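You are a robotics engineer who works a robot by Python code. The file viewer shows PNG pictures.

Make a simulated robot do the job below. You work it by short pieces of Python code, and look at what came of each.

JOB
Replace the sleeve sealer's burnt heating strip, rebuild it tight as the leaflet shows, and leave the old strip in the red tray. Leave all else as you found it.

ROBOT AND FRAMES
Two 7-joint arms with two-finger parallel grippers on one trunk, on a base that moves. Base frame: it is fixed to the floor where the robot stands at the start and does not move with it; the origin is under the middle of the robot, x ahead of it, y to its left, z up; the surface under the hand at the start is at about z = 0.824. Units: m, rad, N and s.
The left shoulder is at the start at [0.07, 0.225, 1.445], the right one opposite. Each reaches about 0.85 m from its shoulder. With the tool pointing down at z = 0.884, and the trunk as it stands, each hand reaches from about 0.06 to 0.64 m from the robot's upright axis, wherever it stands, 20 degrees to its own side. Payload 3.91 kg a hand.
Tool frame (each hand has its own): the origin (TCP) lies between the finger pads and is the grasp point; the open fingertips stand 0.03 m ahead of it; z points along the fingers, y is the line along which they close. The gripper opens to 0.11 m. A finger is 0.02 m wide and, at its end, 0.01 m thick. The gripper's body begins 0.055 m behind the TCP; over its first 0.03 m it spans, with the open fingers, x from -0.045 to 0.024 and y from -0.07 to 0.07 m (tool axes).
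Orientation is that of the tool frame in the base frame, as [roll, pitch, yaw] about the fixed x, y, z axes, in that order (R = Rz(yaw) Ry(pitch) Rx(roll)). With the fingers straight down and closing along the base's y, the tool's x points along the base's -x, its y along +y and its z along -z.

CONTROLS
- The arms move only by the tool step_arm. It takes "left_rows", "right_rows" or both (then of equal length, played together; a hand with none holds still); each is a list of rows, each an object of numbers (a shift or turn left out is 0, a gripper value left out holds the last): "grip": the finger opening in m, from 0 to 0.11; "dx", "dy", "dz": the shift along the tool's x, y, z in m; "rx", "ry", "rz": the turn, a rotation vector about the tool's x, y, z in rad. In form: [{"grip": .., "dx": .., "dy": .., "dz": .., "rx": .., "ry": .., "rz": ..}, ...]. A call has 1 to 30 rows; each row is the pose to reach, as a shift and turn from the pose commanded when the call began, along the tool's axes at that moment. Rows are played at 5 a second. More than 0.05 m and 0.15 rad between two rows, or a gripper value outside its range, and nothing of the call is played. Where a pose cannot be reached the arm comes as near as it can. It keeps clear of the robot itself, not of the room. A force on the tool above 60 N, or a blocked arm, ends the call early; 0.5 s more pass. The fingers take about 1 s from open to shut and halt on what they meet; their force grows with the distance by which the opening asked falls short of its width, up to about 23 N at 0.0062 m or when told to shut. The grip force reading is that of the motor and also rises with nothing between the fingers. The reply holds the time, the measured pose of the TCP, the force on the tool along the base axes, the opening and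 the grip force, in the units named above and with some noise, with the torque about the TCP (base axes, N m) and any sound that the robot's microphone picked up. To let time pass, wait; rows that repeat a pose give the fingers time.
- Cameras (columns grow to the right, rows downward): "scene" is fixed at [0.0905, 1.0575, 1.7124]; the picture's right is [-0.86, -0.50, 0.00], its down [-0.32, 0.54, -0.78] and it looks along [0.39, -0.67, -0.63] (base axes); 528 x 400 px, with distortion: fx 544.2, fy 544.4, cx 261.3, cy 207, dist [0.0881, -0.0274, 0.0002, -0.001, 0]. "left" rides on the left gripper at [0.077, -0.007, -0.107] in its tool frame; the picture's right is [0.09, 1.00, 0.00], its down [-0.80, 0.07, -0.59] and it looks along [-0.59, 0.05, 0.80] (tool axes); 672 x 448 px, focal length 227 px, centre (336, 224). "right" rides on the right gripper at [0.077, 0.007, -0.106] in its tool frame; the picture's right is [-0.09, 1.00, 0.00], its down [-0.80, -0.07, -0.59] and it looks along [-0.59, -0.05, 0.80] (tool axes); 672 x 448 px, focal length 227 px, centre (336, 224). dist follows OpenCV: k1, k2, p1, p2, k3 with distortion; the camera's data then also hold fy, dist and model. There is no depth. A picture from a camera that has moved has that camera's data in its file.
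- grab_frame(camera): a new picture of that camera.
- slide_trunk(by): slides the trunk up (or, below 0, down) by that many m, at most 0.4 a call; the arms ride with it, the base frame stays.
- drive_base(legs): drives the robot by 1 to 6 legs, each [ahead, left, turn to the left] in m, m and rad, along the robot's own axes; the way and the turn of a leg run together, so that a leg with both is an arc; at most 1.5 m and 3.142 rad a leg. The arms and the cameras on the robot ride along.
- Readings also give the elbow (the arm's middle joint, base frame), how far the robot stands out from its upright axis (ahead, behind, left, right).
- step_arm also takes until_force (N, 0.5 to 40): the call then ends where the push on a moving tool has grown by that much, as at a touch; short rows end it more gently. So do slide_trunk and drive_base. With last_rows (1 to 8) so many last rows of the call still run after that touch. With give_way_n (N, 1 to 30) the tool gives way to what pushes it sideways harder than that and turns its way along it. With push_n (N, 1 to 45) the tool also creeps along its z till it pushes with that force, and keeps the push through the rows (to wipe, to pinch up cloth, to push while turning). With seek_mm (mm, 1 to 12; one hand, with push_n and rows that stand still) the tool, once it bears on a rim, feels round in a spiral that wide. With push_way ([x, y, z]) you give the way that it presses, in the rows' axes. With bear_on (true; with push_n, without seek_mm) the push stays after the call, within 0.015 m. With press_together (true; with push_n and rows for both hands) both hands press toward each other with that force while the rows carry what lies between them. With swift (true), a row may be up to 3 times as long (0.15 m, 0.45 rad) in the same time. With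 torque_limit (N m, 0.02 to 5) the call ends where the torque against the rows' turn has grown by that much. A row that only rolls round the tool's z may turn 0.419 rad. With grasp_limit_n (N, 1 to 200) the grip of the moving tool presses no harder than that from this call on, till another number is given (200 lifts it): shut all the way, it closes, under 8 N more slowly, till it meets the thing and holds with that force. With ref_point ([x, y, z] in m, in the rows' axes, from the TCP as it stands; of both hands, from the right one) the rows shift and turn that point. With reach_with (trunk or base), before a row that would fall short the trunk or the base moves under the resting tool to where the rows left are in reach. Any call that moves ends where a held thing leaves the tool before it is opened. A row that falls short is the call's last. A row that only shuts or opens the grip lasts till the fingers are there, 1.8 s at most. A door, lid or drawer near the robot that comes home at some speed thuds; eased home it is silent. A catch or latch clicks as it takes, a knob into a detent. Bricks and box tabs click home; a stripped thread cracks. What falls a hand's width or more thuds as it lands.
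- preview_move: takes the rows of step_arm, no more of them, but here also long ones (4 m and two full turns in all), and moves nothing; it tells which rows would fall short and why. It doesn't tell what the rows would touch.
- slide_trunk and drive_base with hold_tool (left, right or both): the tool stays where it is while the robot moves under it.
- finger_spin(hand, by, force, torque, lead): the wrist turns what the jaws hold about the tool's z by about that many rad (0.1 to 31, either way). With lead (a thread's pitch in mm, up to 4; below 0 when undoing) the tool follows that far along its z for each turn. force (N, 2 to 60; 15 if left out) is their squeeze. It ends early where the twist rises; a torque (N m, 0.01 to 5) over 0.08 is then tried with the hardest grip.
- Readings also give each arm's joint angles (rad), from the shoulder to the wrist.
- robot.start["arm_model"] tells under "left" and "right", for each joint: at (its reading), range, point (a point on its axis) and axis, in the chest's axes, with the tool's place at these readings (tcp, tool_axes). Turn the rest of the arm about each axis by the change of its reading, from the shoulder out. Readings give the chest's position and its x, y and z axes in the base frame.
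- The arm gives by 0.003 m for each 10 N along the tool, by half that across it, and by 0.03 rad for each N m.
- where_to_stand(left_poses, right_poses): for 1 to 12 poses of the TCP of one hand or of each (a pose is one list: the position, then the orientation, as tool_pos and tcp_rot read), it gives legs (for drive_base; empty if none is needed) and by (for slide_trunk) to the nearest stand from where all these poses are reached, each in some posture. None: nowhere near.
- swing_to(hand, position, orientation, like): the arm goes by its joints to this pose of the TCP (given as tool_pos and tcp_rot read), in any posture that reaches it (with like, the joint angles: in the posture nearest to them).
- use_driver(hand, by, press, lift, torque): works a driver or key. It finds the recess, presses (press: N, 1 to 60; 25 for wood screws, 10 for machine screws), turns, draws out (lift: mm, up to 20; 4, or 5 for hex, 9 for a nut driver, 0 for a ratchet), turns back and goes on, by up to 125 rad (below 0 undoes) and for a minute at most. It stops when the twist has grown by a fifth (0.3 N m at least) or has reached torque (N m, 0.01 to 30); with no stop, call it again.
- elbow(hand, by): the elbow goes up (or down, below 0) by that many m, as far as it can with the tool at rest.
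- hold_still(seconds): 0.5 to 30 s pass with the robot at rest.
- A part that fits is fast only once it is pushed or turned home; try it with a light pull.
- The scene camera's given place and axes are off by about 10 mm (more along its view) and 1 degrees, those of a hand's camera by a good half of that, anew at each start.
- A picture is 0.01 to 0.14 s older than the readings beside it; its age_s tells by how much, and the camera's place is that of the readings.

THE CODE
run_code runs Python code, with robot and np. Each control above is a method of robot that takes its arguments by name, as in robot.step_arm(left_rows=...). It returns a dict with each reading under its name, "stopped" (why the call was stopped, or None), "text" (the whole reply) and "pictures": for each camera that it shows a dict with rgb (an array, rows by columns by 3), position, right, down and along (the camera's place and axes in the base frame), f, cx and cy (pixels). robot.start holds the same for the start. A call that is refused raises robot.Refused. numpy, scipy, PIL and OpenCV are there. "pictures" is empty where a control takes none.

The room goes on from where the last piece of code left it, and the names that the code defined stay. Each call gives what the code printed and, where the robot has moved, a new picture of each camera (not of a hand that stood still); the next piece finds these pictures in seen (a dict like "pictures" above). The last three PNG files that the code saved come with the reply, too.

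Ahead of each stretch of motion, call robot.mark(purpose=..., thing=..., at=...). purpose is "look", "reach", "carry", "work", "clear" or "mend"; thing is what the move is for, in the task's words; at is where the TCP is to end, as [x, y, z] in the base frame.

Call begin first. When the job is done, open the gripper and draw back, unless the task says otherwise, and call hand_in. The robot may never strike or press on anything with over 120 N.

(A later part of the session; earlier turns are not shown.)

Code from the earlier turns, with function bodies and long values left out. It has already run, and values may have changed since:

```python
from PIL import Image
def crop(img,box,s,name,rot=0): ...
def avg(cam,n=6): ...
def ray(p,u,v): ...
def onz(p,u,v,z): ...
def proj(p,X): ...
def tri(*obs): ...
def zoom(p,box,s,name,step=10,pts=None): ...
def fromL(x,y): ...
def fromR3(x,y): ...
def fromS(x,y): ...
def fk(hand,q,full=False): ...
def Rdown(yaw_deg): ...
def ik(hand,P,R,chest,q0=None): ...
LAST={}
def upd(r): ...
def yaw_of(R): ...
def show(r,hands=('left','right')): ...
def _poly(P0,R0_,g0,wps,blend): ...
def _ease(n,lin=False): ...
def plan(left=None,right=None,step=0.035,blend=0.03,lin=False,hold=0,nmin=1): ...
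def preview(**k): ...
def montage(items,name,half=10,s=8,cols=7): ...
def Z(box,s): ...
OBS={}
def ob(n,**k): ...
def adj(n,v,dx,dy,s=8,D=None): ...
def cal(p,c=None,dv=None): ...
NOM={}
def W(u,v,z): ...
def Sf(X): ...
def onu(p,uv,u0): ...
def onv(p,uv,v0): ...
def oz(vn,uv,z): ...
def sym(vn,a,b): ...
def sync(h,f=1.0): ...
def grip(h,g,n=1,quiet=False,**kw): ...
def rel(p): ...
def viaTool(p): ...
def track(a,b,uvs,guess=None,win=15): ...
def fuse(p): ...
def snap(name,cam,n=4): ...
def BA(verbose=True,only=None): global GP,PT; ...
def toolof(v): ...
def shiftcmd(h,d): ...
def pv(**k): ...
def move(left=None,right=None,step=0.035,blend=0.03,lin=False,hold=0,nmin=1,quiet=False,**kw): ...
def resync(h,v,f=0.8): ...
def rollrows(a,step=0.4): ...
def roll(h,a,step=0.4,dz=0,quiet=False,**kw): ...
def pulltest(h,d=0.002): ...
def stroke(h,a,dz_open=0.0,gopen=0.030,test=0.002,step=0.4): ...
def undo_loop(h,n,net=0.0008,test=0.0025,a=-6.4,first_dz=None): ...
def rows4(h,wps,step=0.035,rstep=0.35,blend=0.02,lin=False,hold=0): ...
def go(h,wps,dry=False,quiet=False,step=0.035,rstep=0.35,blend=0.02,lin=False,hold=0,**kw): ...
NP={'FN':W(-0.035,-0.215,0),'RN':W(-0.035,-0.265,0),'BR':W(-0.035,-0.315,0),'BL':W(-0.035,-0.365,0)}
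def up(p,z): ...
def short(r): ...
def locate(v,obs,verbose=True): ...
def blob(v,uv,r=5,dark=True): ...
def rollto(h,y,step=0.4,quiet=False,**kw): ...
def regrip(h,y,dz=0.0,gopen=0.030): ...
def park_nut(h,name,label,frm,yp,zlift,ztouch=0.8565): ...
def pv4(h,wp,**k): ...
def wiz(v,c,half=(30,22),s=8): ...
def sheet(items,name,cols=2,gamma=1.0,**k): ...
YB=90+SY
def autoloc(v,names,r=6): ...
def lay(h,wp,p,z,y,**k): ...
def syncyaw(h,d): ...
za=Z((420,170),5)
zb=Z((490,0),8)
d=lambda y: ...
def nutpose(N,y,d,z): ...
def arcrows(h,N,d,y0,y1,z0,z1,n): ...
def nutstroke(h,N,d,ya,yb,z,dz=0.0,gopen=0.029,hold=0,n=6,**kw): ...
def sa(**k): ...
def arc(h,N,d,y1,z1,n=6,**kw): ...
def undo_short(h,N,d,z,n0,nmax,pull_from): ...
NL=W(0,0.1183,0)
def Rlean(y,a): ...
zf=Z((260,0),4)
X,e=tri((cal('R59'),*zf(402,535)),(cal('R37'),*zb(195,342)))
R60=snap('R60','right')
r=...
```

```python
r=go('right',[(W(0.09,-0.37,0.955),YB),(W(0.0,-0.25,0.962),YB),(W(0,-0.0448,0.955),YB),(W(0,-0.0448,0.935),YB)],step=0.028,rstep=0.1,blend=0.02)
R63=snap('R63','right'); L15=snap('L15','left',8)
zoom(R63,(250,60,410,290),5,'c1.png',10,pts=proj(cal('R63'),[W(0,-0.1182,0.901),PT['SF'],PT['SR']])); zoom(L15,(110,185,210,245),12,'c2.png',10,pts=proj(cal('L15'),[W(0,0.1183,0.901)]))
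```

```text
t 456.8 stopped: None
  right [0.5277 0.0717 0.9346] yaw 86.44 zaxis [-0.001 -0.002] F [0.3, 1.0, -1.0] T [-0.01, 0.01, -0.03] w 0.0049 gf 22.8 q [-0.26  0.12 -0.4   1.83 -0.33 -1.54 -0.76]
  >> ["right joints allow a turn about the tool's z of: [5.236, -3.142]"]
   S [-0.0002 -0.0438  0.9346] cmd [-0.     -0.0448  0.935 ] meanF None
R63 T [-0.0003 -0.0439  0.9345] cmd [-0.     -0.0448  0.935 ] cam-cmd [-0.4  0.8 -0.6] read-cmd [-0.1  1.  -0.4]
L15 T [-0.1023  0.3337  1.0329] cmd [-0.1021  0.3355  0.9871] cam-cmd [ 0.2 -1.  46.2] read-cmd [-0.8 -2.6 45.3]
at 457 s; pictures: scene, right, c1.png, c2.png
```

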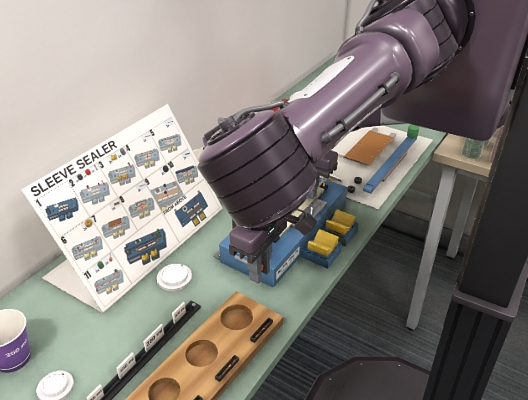

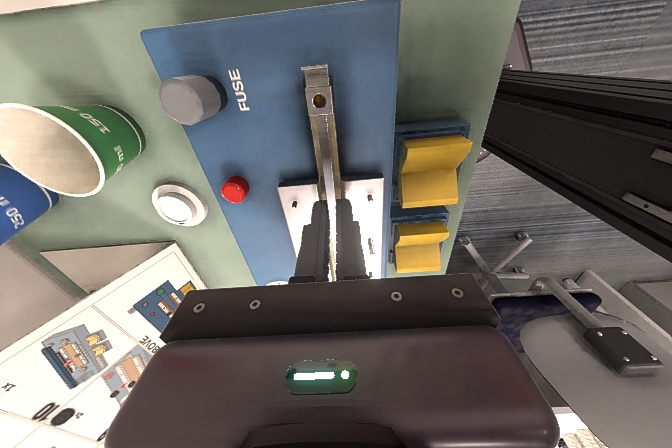

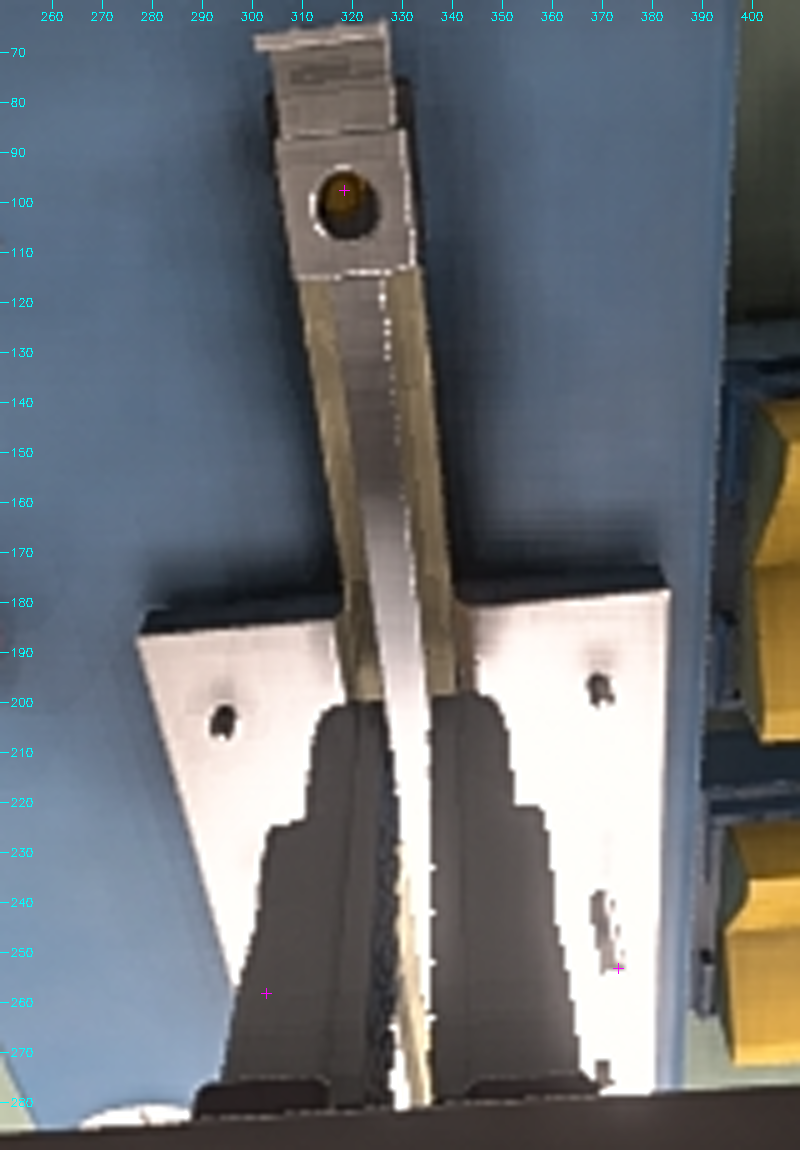

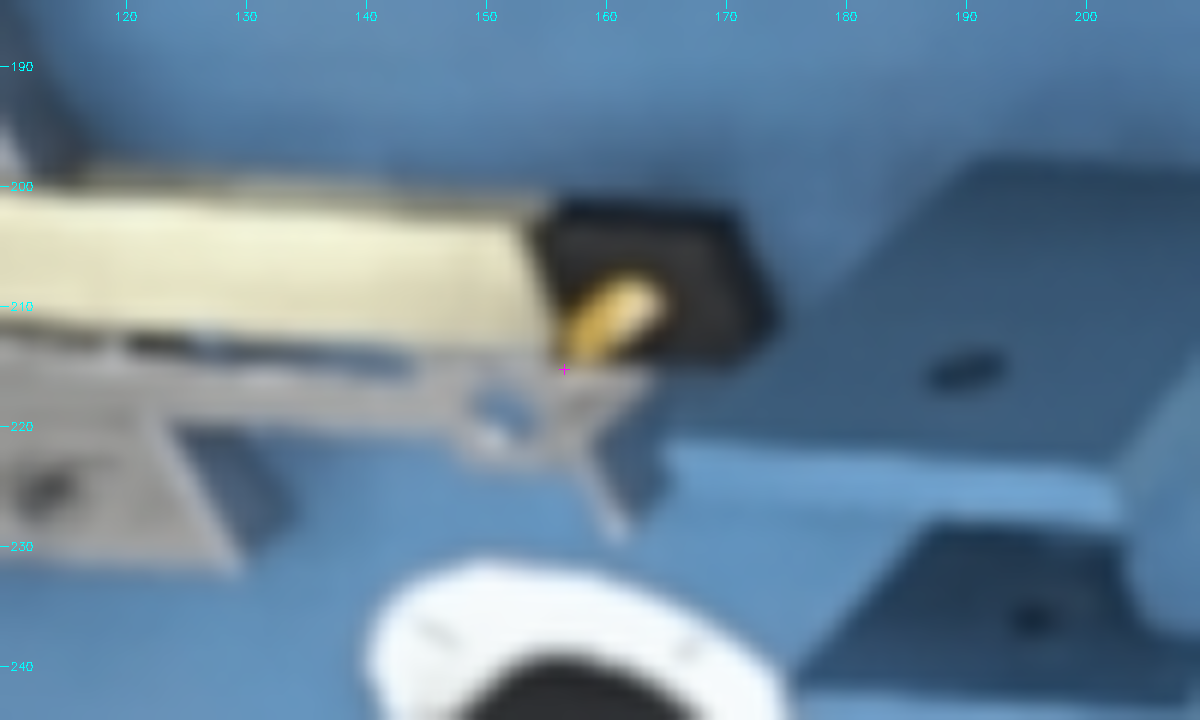

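```python
zg=Z((250,60),5)
PT['tR']=W(0,-0.1182,0.901); PT['tL']=W(0,0.1183,0.901)
P,R=locate('R63',[('tR',(318.2,97.7)),('SF',zg(617,962)),('red',(233.3,191.5))])
print('yaw',yaw_of(R))
for nm,x in (('R eye',0.0737),('L eye',0.0737-0.2365)): print(nm,Sf(P+R@np.array([x,0,0.0255])))
print('plate corners',oz('R63',zg(138,636),0.889),oz('R63',zg(669,591),0.889),oz('R63',zg(237,985),0.889),oz('R63',zg(657,1088),0.889))
print('mica edges',oz('R63',zg(300,290),0.888),oz('R63',zg(423,272),0.888),oz('R63',zg(343,600),0.888),oz('R63',zg(453,590),0.888))
print('dowels',oz('R63',zg(224,720),0.892),oz('R63',zg(600,688),0.892))
c=cal('L15'); print('stud base/top L15',proj(c,[W(0,0.1183,0.8885),W(0,0.1183,0.901)]))
print('pred L eye',proj(c,P+R@np.array([0.0737-0.2365,0,0.0255])),'seen (151.7,218.8)')
print('d per mm u,v,z',[(proj(c,W(*(np.array([0,0.1183,0.909])+d)))-proj(c,W(0,0.1183,0.909))).round(2) for d in np.eye(3)*0.001])
```

```text
R63 located [-0.0006 -0.0438  0.9353] yaw 86.46 z [-0.0017 -0.0001] res [-0.2 -0.4 -0.3  0.5  0.6  0.1]
yaw 86.4618547029051
R eye [-0.001  -0.1175  0.9098]
L eye [0.     0.119  0.9097]
plate corners [ 0.0416 -0.0588  0.889 ] [-0.0412 -0.0582  0.889 ] [0.0412 0.0177 0.889 ] [-0.0418  0.0567  0.889 ]
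mica edges [ 0.0082 -0.1056  0.888 ] [-0.0081 -0.1062  0.888 ] [ 0.0089 -0.0612  0.888 ] [-0.0082 -0.0612  0.888 ]
dowels [ 0.0305 -0.0441  0.892 ] [-0.0301 -0.044   0.892 ]
stud base/top L15 [[162.7433 210.0357]
 [156.534  215.3242]]
pred L eye [152.4845 219.3113] seen (151.7,218.8)
d per mm u,v,z [array([0.31, 0.67]), array([0.84, 0.06]), array([-0.54,  0.46])]
at 457 s; pictures: none, as the robot has not moved
```

```python
r=go('right',[(W(0.0007,-0.0453,0.9292),YB)],step=0.003,rstep=0.1,hold=1)
R64=snap('R64','right'); L16=snap('L16','left',8)
zoom(R64,(298,80,340,122),20,'c1.png',5); im=np.array(Image.open('c1.png'))[:,:,:3]; Image.fromarray((255*(im/255.)**0.6).astype(np.uint8)).save('c1.png')
zoom(L16,(135,198,180,232),22,'c2.png',5,pts=proj(c,[W(0,0.1183,0.901)]))
```

```text
t 457.5 stopped: None
  right [0.5293 0.0697 0.9283] yaw 86.44 zaxis [ 0.002 -0.001] F [-0.8, -0.8, -0.3] T [0.06, 0.01, 0.01] w 0.0049 gf 23.3 q [-0.25  0.13 -0.4   1.81 -0.33 -1.52 -0.76]
  >> ["right joints allow a turn about the tool's z of: [5.236, -3.316]"]
   S [ 0.0015 -0.0457  0.9283] cmd [ 0.0007 -0.0453  0.9292] meanF None
R64 T [ 0.001  -0.0453  0.9276] cmd [ 0.0007 -0.0453  0.9292] cam-cmd [-0.1  0.4 -2.3] read-cmd [ 0.8 -0.4 -0.9]
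L16 T [-0.1023  0.3335  1.0329] cmd [-0.1021  0.3355  0.9871] cam-cmd [ 0.2 -1.2 46.2] read-cmd [-0.8 -2.7 45.3]
at 458 s; pictures: scene, right, c1.png, c2.png
```

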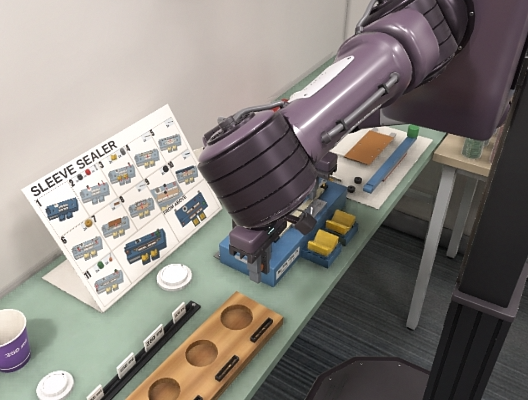

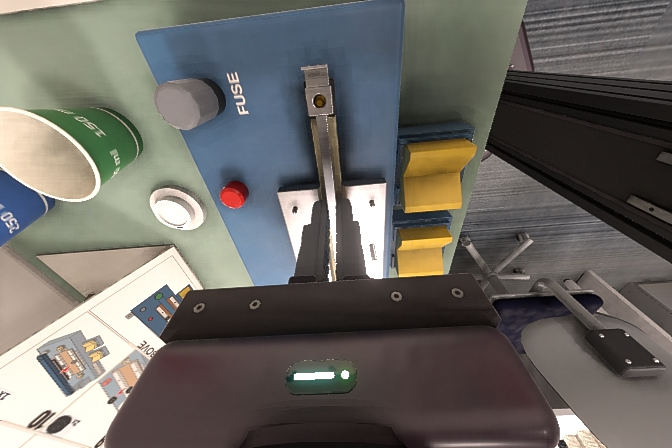

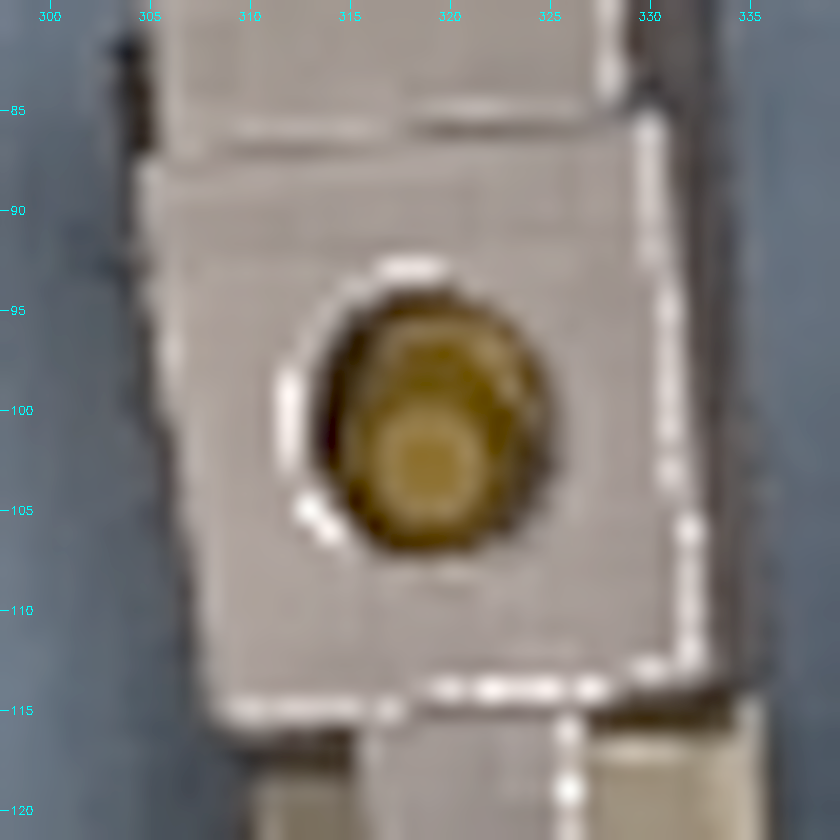

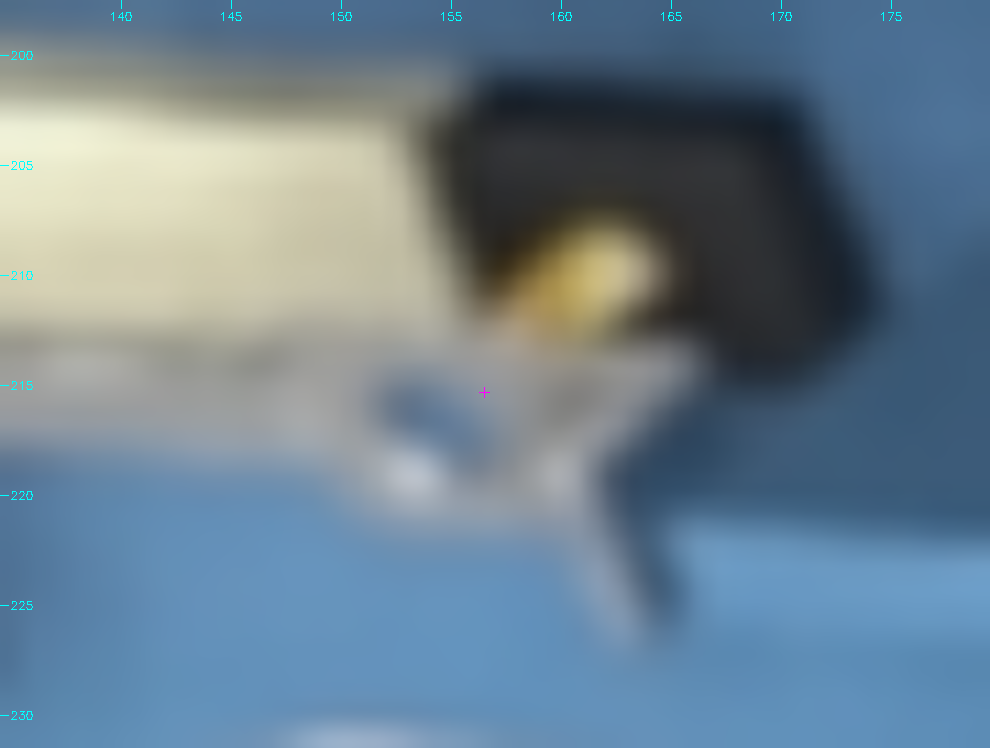

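```python
r=go('right',[(W(0.0005,-0.0444,0.9285),YB),(W(0.0005,-0.0444,0.9225),YB)],step=0.0015,rstep=0.1,blend=0.001,lin=True,until_force=2.0)
R65=snap('R65','right'); L17=snap('L17','left',8)
zoom(R65,(298,80,340,122),20,'c1.png',5); im=np.array(Image.open('c1.png'))[:,:,:3]; Image.fromarray((255*(im/255.)**0.6).astype(np.uint8)).save('c1.png')
zoom(L17,(135,198,180,232),22,'c2.png',5,pts=proj(c,[W(0,0.1183,0.901)]))
```

```text
t 458.9 stopped: None
  right [0.529  0.0714 0.9211] yaw 86.44 zaxis [-0.001 -0.002] F [0.1, -0.2, 1.5] T [0.0, 0.05, 0.05] w 0.0049 gf 22.8 q [-0.25  0.13 -0.4   1.79 -0.33 -1.51 -0.76]
  >> ["right joints allow a turn about the tool's z of: [3.84, -3.316]"]
   S [ 0.0011 -0.044   0.9211] cmd [ 0.0005 -0.0444  0.9225] meanF None
R65 T [ 0.0006 -0.045   0.9205] cmd [ 0.0005 -0.0444  0.9225] cam-cmd [-0.5 -1.6 -2.5] read-cmd [ 0.6  0.4 -1.4]
L17 T [-0.1023  0.3336  1.0329] cmd [-0.1021  0.3355  0.9871] cam-cmd [ 0.2 -1.1 46.2] read-cmd [-0.8 -2.6 45.3]
at 459 s; pictures: scene, right, c1.png, c2.png
```

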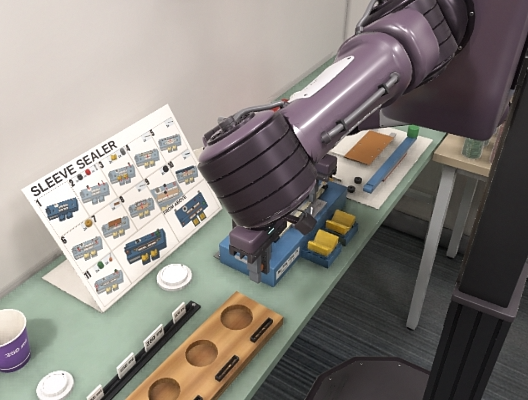

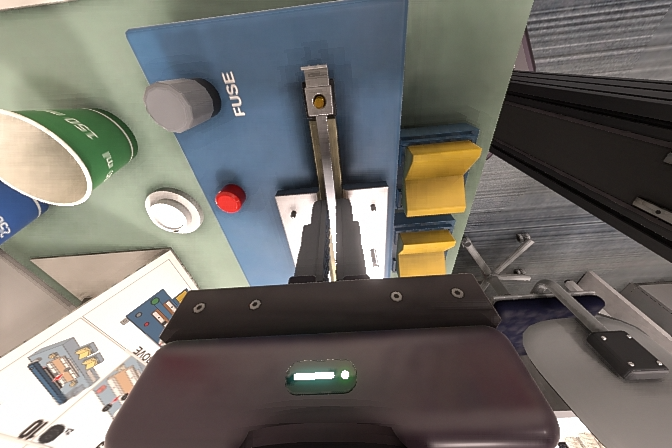

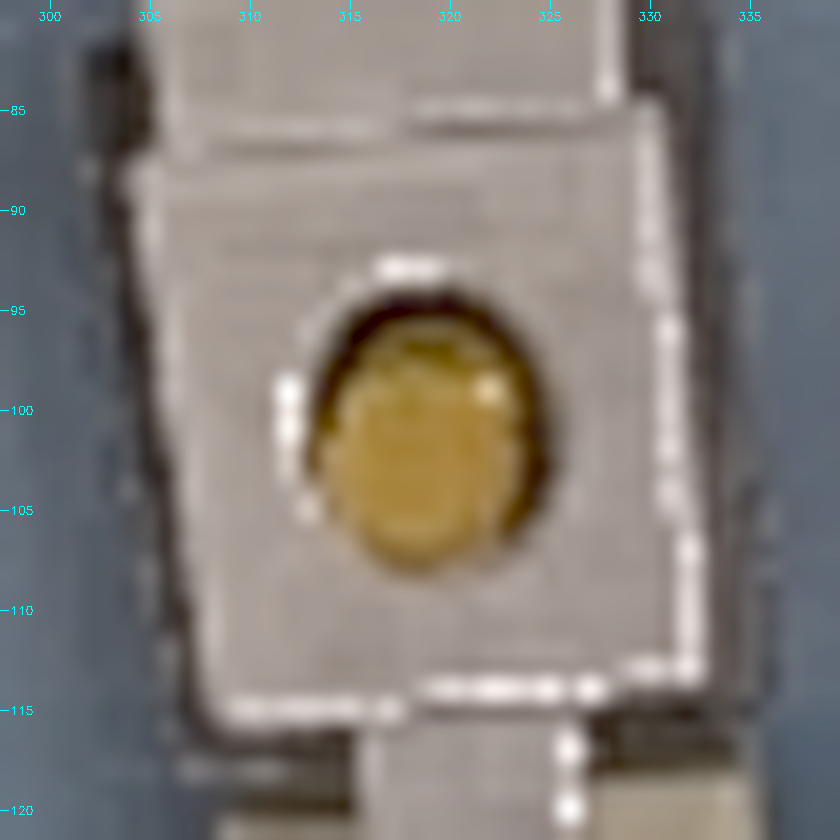

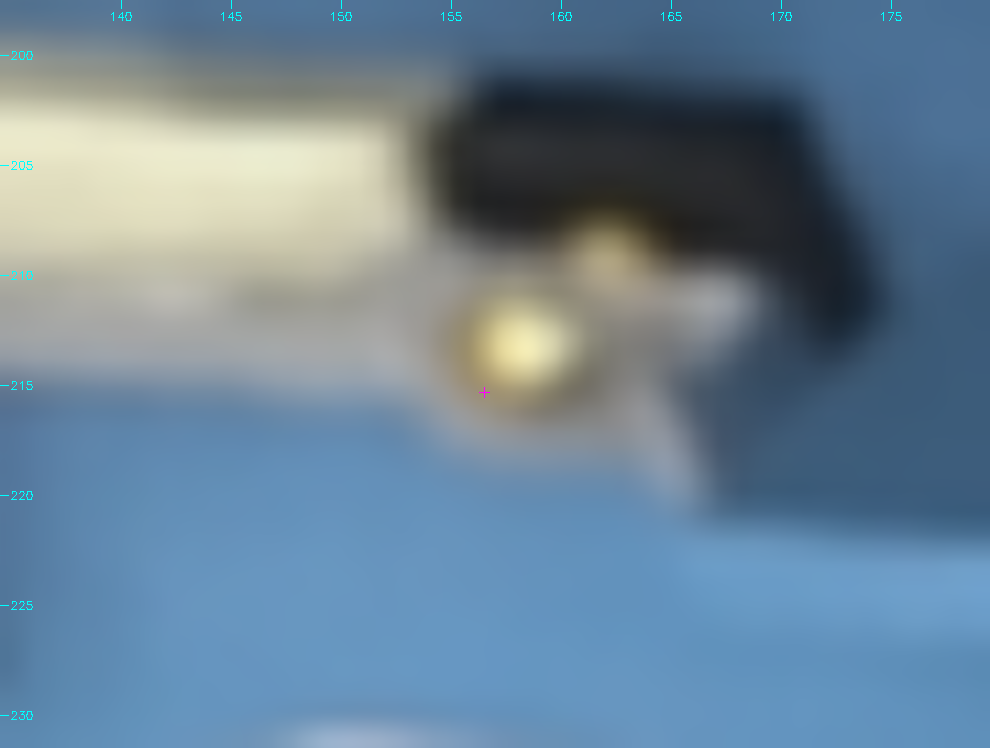

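```python
r=go('right',[(W(0.0005,-0.0444,0.917),YB)],step=0.0015,rstep=0.1,lin=True,until_force=2.5)
r=grip('right',0.014)
R66=snap('R66','right'); L18=snap('L18','left',8)
zoom(R66,(270,50,400,290),4.5,'c1.png',10)
zoom(L18,(0,170,200,240),7,'c2.png',10,pts=proj(c,[W(0,0.1183,0.901)]))
```

```text
t 460.1 stopped: stopped in row 3 (right hand): the force on the tool changed by as much as was asked; the commanded pose now lies on the row's line, as far along as the tool got
  right [0.5281 0.0721 0.9197] yaw 86.44 zaxis [ 0.001 -0.002] F [0.5, 0.6, 0.0] T [-0.02, 0.02, 0.05] w 0.0049 gf 22.8 q [-0.24  0.13 -0.41  1.78 -0.33 -1.5  -0.75]
  >> ["right joints allow a turn about the tool's z of: [4.538, -3.316]", "stopped in row 3 (right hand): the force on the tool changed by as much as was asked; the commanded pose now lies on the row's line, as far along as the tool got"]
   S [ 0.0002 -0.0433  0.9197] cmd [ 0.0005 -0.0444  0.9197] meanF None
t 460.8 stopped: None
  right [0.5268 0.0708 0.9232] yaw 86.44 zaxis [-0.001 -0.002] F [-0.4, 0.7, 0.4] T [0.01, 0.01, -0.03] w 0.0141 gf 0.2 q [-0.24  0.13 -0.41  1.79 -0.33 -1.51 -0.75]
  >> ["right joints allow a turn about the tool's z of: [4.538, -3.316]"]
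R66 T [-0.0004 -0.0447  0.9222] cmd [ 0.0005 -0.0444  0.9197] cam-cmd [-0.2 -0.2  1.5] read-cmd [-1.6 -0.2  3.5]
L18 T [-0.1023  0.3336  1.0329] cmd [-0.1021  0.3355  0.9871] cam-cmd [ 0.2 -1.1 46.2] read-cmd [-0.8 -2.6 45.3]
at 461 s; pictures: scene, right, c1.png, c2.png
```

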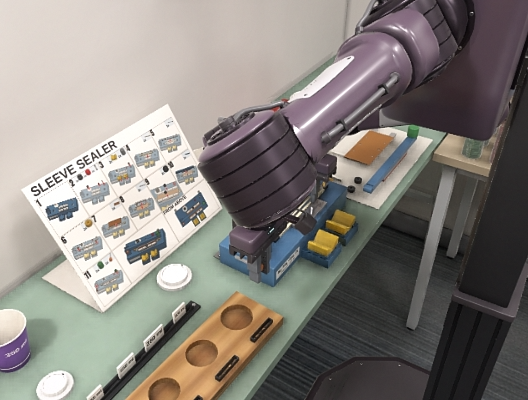

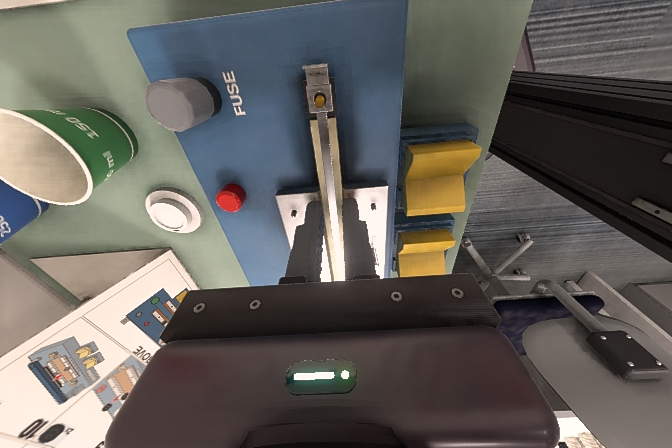

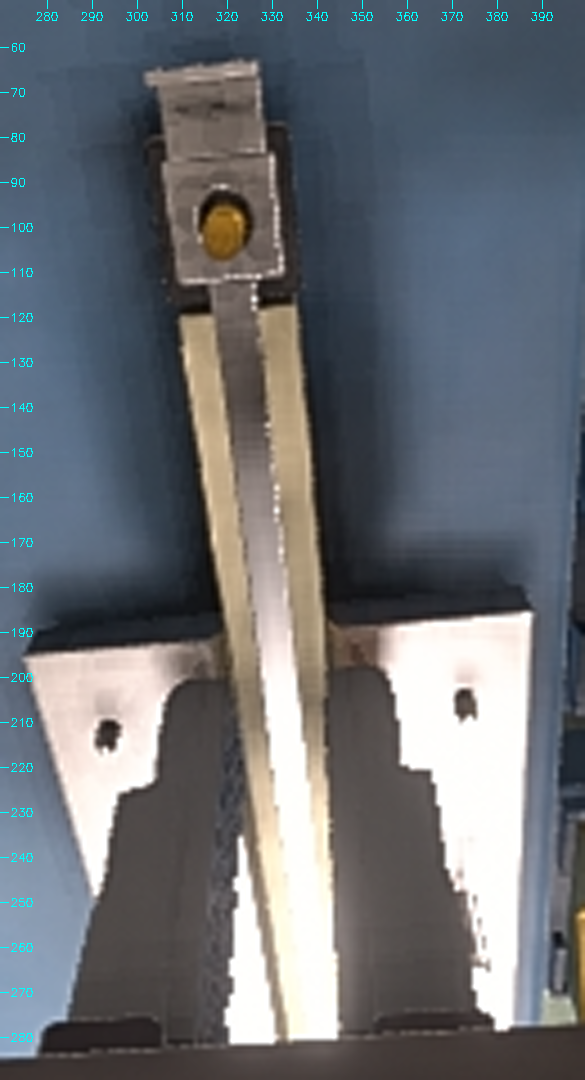

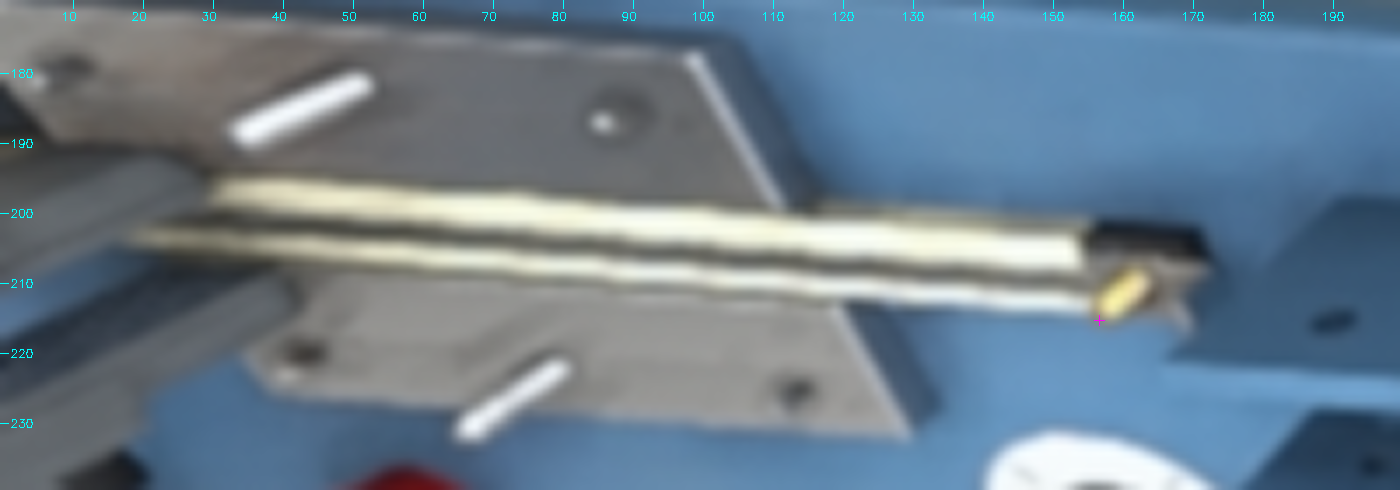

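```python
resync('right','R66',0.8)
NP['BL']=W(0.0597,0.1394,0); p=nutpose(NP['BL'],YB,-0.005,0)
robot.mark(purpose='reach',thing='left brass nut',at=up(p,0.9145).tolist())
r=go('right',[(W(0,-0.044,0.952),YB),(W(0.02,0.08,0.955),YB,0.03),(up(p,0.95),YB),(up(p,0.932),YB)],step=0.028,rstep=0.1,blend=0.015)
R67=snap('R67','right')
zoom(R67,(300,160,440,240),9,'c1.png',10,pts=proj(cal('R67'),[up(NP['BL'],0.893),PT['tL']]))
```

```text
12 right hand would fall short: row 10, 11, 12 (row 10: the arm would meet the robot's body; short by 0.014 m and 0.0 rad; another posture of the arm reaches the last pose; with reach_with the robot looks for a place from which the rows are in reach)
R67 T [-0.0004 -0.0447  0.9222] cmd [-0.0002 -0.0446  0.9217] cam-cmd [ 0.5 -0.1 -0.5] read-cmd [-0.9 -0.   1.5]
at 461 s; pictures: scene, c1.png
```

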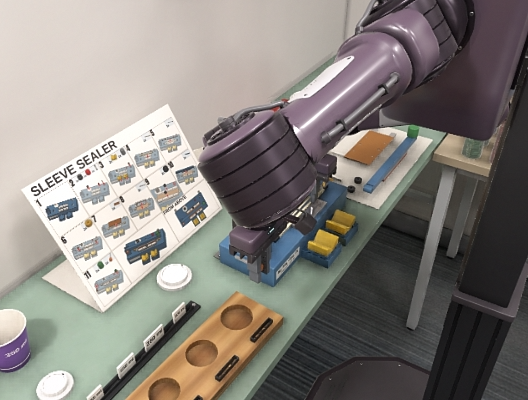

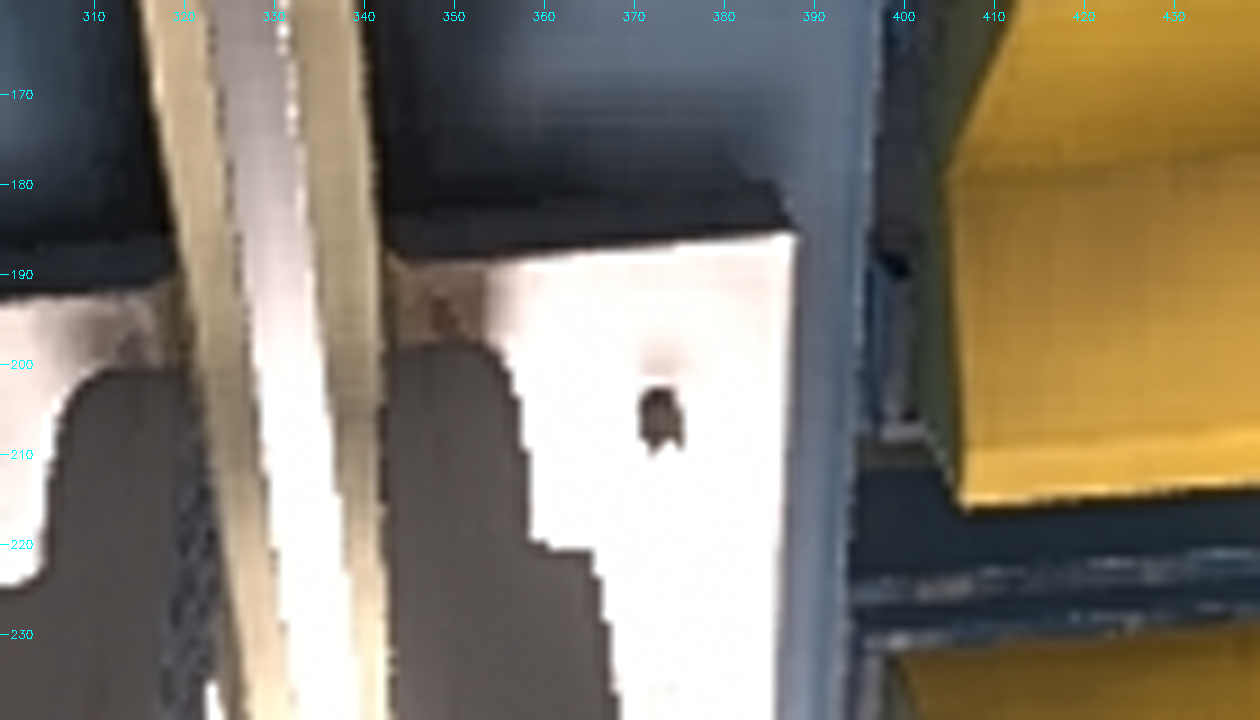

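```python
opts={'low':([(W(0,-0.044,0.947),YB),(W(0.005,0.05,0.947),YB,0.03),(up(p,0.938),YB),(up(p,0.93),YB)],dict(step=0.02,rstep=0.1,blend=0.012)),
'turn':([(W(0,-0.044,0.947),YB),(W(0.005,0.05,0.947),120,0.03),(up(p,0.938),YB+8),(up(p,0.93),YB)],dict(step=0.02,rstep=0.14,blend=0.012)),
'y105':([(W(0,-0.044,0.947),YB),(W(0.005,0.05,0.947),100,0.03),(nutpose(NP['BL'],105,-0.005,0.938),105),(nutpose(NP['BL'],105,-0.005,0.93),105)],dict(step=0.02,rstep=0.14,blend=0.012))}
for k,(wp,o) in opts.items(): print(k,pv4('right',wp,**o))
```

```text
low 15 right hand would fall short: row 13, 14, 15 (row 13: the arm would meet the robot's body; short by 0.008 m and 0.0 rad; another posture of the arm rea
turn 15 right hand would fall short: row 12, 13, 14, 15 (row 12: the arm would meet the robot's body; short by 0.006 m and 0.035 rad; another posture of the a
y105 15 right hand would fall short: row 13, 14, 15 (row 13: the arm would meet the robot's body; short by 0.009 m and 0.0 rad; another posture of the arm rea
at 461 s; pictures: scene
```

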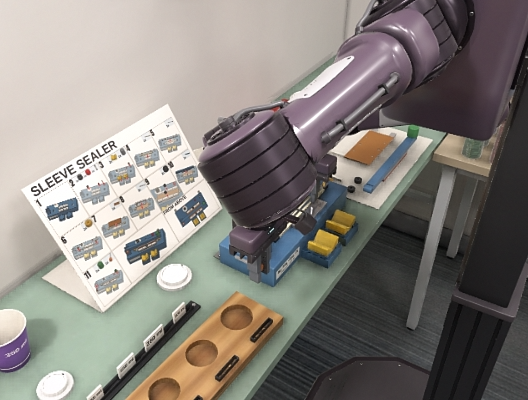

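```python
r=go('right',[(W(0,-0.044,0.947),YB),(W(0.005,0.06,0.947),YB,0.03)],step=0.022,rstep=0.1,blend=0.012)
r=upd(robot.elbow(hand='right',by=0.04)); show(r,['right']); print(r['right_elbow'],Sf(LAST['right'][0]))
wp=[(up(p,0.94),YB),(up(p,0.93),YB)]
print(pv4('right',wp+[(up(p,0.9145),YB)],step=0.02,rstep=0.1,blend=0.008))
r=go('right',wp,step=0.018,rstep=0.1,blend=0.008)
R67=snap('R67','right')
zoom(R67,(300,160,440,240),9,'c1.png',10,pts=proj(cal('R67'),[up(NP['BL'],0.893),PT['tL']]))
```

```text
t 463.6 stopped: None
  right [0.5394 0.1759 0.9468] yaw 86.55 zaxis [-0.003 -0.002] F [-0.7, -0.2, -0.8] T [0.0, -0.01, -0.02] w 0.03 gf 0.1 q [-0.05  0.03 -0.66  1.66 -0.26 -1.61 -0.59]
  >> ["right joints allow a turn about the tool's z of: [4.887, -3.316]"]
   S [0.0055 0.0609 0.9468] cmd [0.005 0.06  0.947] meanF None
t 465.2 stopped: None
  right [0.5393 0.1771 0.9485] yaw 86.55 zaxis [ 0.002 -0.001] F [0.1, -0.3, -0.3] T [-0.02, -0.02, -0.01] w 0.03 gf 0.0 q [ 0.08 -0.1  -0.47  1.47 -1.44 -1.63  0.41]
  >> ['right hand out of reach, approached as far as the arm can: row 1']
[0.3057, -0.028, 1.1496] [0.0053 0.0621 0.9485]
10 right hand would fall short: row 6 (row 6: the arm would meet the robot's body; short by 0.006 m and 0.0 rad; another posture of the arm reaches the l
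9 right hand would fall short: row 6, 7, 8, 9 (row 6: the arm would meet the robot's body; short by 0.008 m and 0.0 rad; another posture of the arm reaches the last pose; with reach_with the robot looks for a place from which the rows are in reach)
R67 T [0.0054 0.0614 0.9487] cmd [0.005 0.06  0.947] cam-cmd [0.5 0.6 1.9] read-cmd [0.4 2.1 1.5]
at 465 s; pictures: scene, right, c1.png
```

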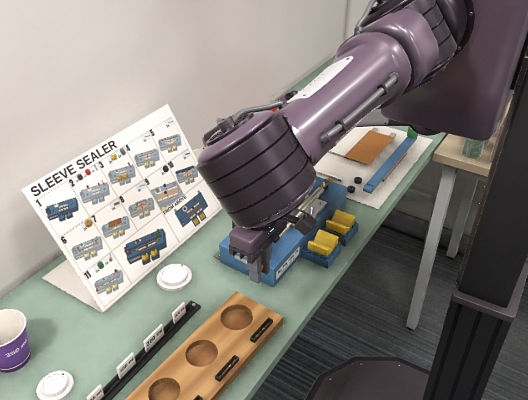

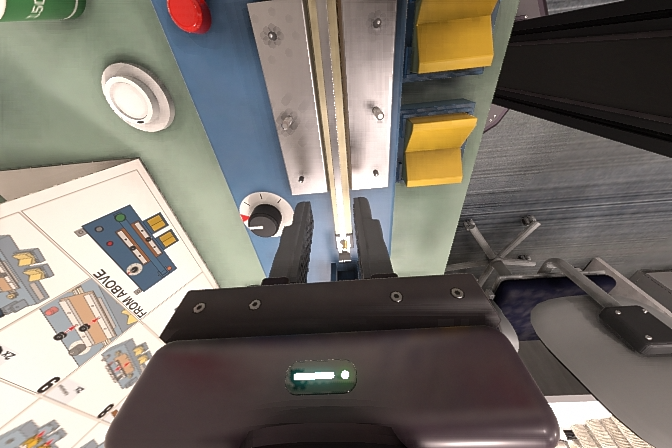

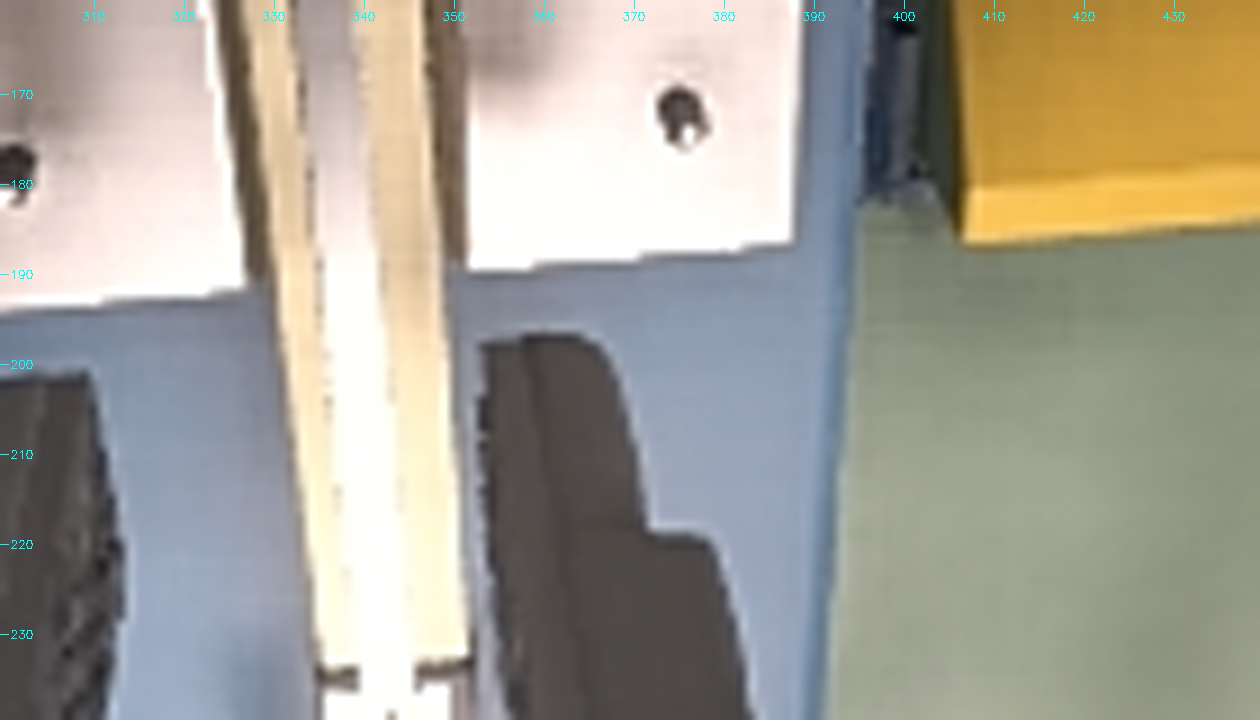

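```python
print('dial top',sym if False else '',Sf(tri((cal('R52'),303.5,155),(cal('R67'),263,224))[0]))
opts={'a':([(W(0.02,0.095,0.938),YB),(W(0.04,0.125,0.932),YB),(up(p,0.929),YB)],dict(step=0.012,rstep=0.1,blend=0.008)),
'b':([(W(0.015,0.09,0.937),YB+10),(W(0.04,0.125,0.932),YB+5),(up(p,0.929),YB)],dict(step=0.012,rstep=0.1,blend=0.008)),
'c':([(up(p,0.931),YB)],dict(step=0.012,rstep=0.1,blend=0.008))}
for k,(wp,o) in opts.items(): print(k,pv4('right',wp,**o),'|',pv4('right',wp+[(up(p,0.9145),YB),(up(p,0.925),YB),(nutpose(NL,YB+43,-0.005,0.94),YB+43)],**o))
```

```text
dial top  [0.0729 0.0875 0.8937]
a 12 every row is in reach | 21 every row is in reach
b 12 every row is in reach | 21 every row is in reach
c 12 every row is in reach | 20 every row is in reach
at 465 s; pictures: scene
```

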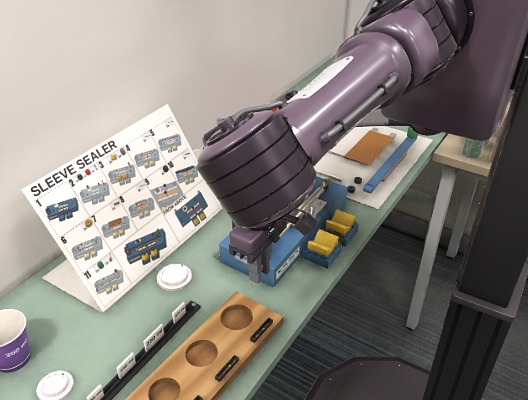

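```python
resync('right','R67',0.6)
wp,o=opts['c']; r=go('right',wp,**o)
R68=snap('R68','right')
zoom(R68,(300,160,440,240),9,'c1.png',10,pts=proj(cal('R68'),[up(NP['BL'],0.893),PT['tL']]))
```

```text
t 467.9 stopped: None
  right [0.5989 0.2451 0.9282] yaw 86.67 zaxis [-0.001 -0.005] F [-0.2, 0.4, -0.7] T [-0.02, -0.01, -0.03] w 0.03 gf 0.0 q [ 0.41 -0.13 -0.75  1.08 -1.08 -1.36  0.3 ]
  >> ["right joints allow a turn about the tool's z of: [0.0, -4.712]"]
   S [0.0609 0.1334 0.9282] cmd [0.0597 0.1344 0.931 ] meanF None
R68 T [0.0601 0.1342 0.9277] cmd [0.0597 0.1344 0.931 ] cam-cmd [-0.4  0.5 -3.8] read-cmd [ 1.1 -1.  -2.8]
at 468 s; pictures: scene, right, c1.png
```

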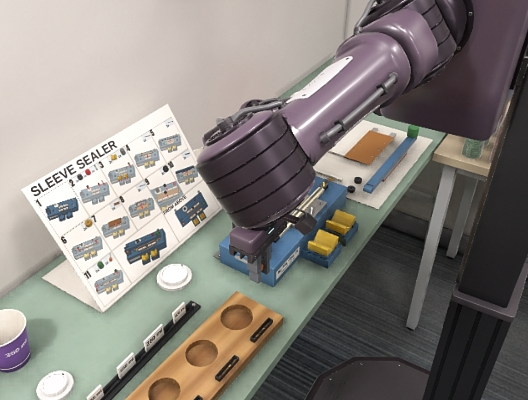

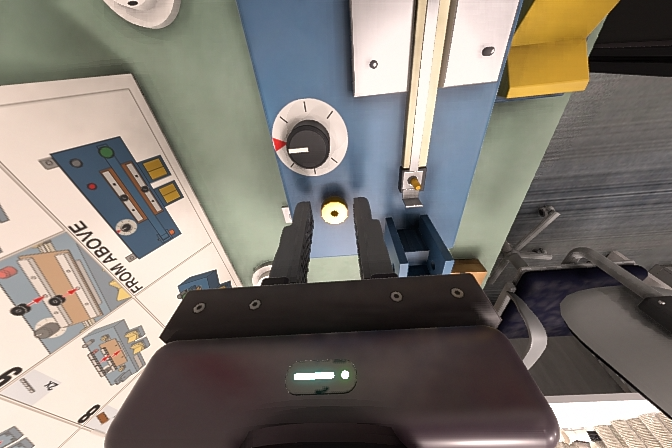

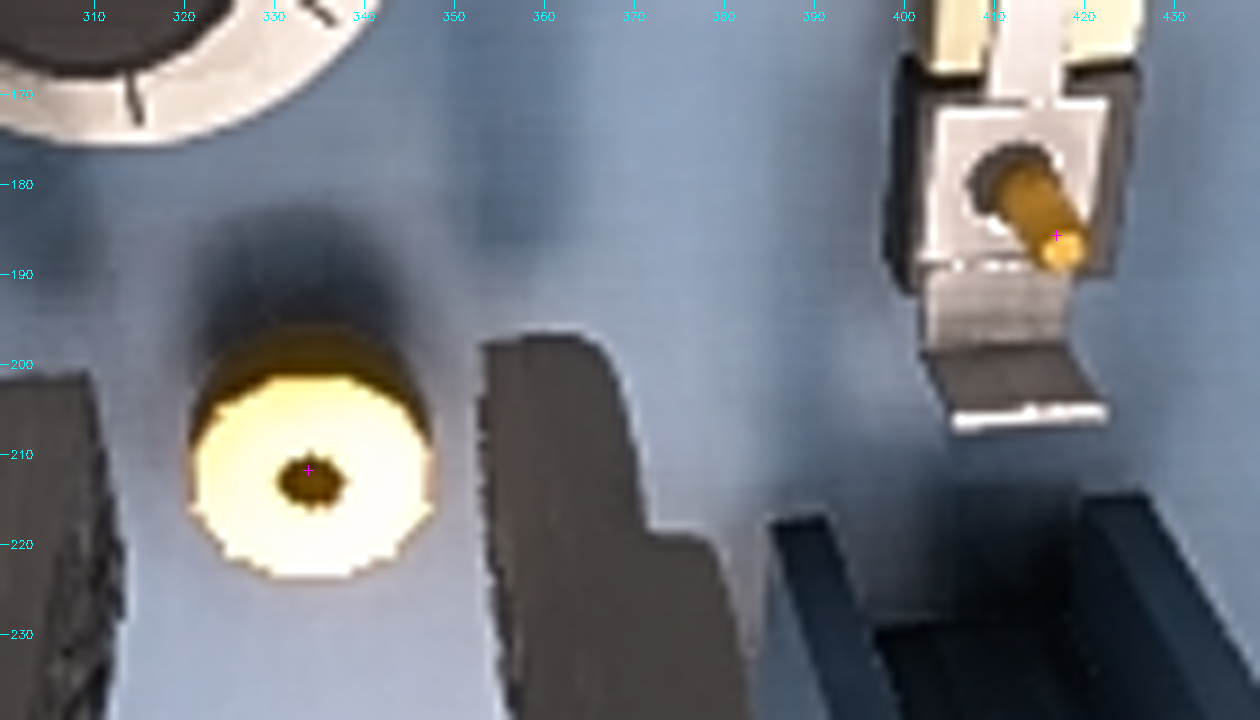

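```python
P,R=locate('R68',[('tL',(417.5,187.2)),(up(NP['BL'],0.893),(334.1,212.9))]); resync('right','R68',0.9)
r=go('right',[(up(p,0.914),YB)],step=0.006,rstep=0.1,until_force=3)
r=grip('right',0.0); R69=snap('R69','right')
robot.mark(purpose='carry',thing='left brass nut',at=nutpose(NL,YB+43,-0.005,0.926).tolist())
q=nutpose(NL,YB+43,-0.005,0)
r=go('right',[(up(p,0.928),YB),(W(0.03,0.118,0.941),110),(up(q,0.943),YB+43)],step=0.012,rstep=0.12,blend=0.01,hold=1)
R70=snap('R70','right')
zoom(R70,(295,170,375,250),12,'c1.png',5,pts=proj(cal('R70'),[PT['tL'],W(0,0.1183,0.89)]))
```

```text
R68 located [0.0604 0.1334 0.9271] yaw 86.66 z [-0.0009 -0.003 ] res [-0.1 -0.2  0.1  0.1]
t 469.0 stopped: None
  right [0.5978 0.2474 0.9162] yaw 86.67 zaxis [-0.001 -0.005] F [0.2, 0.2, -0.3] T [0.01, -0.01, -0.01] w 0.03 gf 0.1 q [ 0.43 -0.12 -0.8   1.04 -1.02 -1.31  0.28]
  >> ["right joints allow a turn about the tool's z of: [0.175, -4.712]"]
   S [0.0597 0.1357 0.9162] cmd [0.0597 0.1344 0.914 ] meanF None
t 469.7 stopped: None
  right [0.5977 0.2477 0.9162] yaw 86.66 zaxis [-0.001 -0.006] F [0.3, 0.5, -0.2] T [-0.01, 0.02, 0.0] w 0.0206 gf 22.7 q [ 0.43 -0.13 -0.8   1.04 -1.02 -1.31  0.28]
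  >> ["right joints allow a turn about the tool's z of: [0.175, -4.712]"]
R69 T [0.06   0.1353 0.9162] cmd [0.0597 0.1344 0.914 ] cam-cmd [0.7 0.1 2.1] read-cmd [-0.1  1.6  2.2]
t 472.3 stopped: None
  right [0.5407 0.2299 0.9442] yaw 129.64 zaxis [-0.002 -0.006] F [-0.6, -0.3, 0.0] T [-0.03, -0.01, 0.0] w 0.0206 gf 23.0 q [ 0.19 -0.12 -0.66  1.34 -1.26 -1.55 -0.33]
  >> ["right joints allow a turn about the tool's z of: [4.538, -2.967]"]
   S [0.0037 0.1149 0.9442] cmd [0.0034 0.1146 0.943 ] meanF None
R70 T [0.0034 0.1155 0.9441] cmd [0.0034 0.1146 0.943 ] cam-cmd [-0.1  1.4  1. ] read-cmd [0.3 0.3 1.2]
at 472 s; pictures: scene, right, c1.png
```

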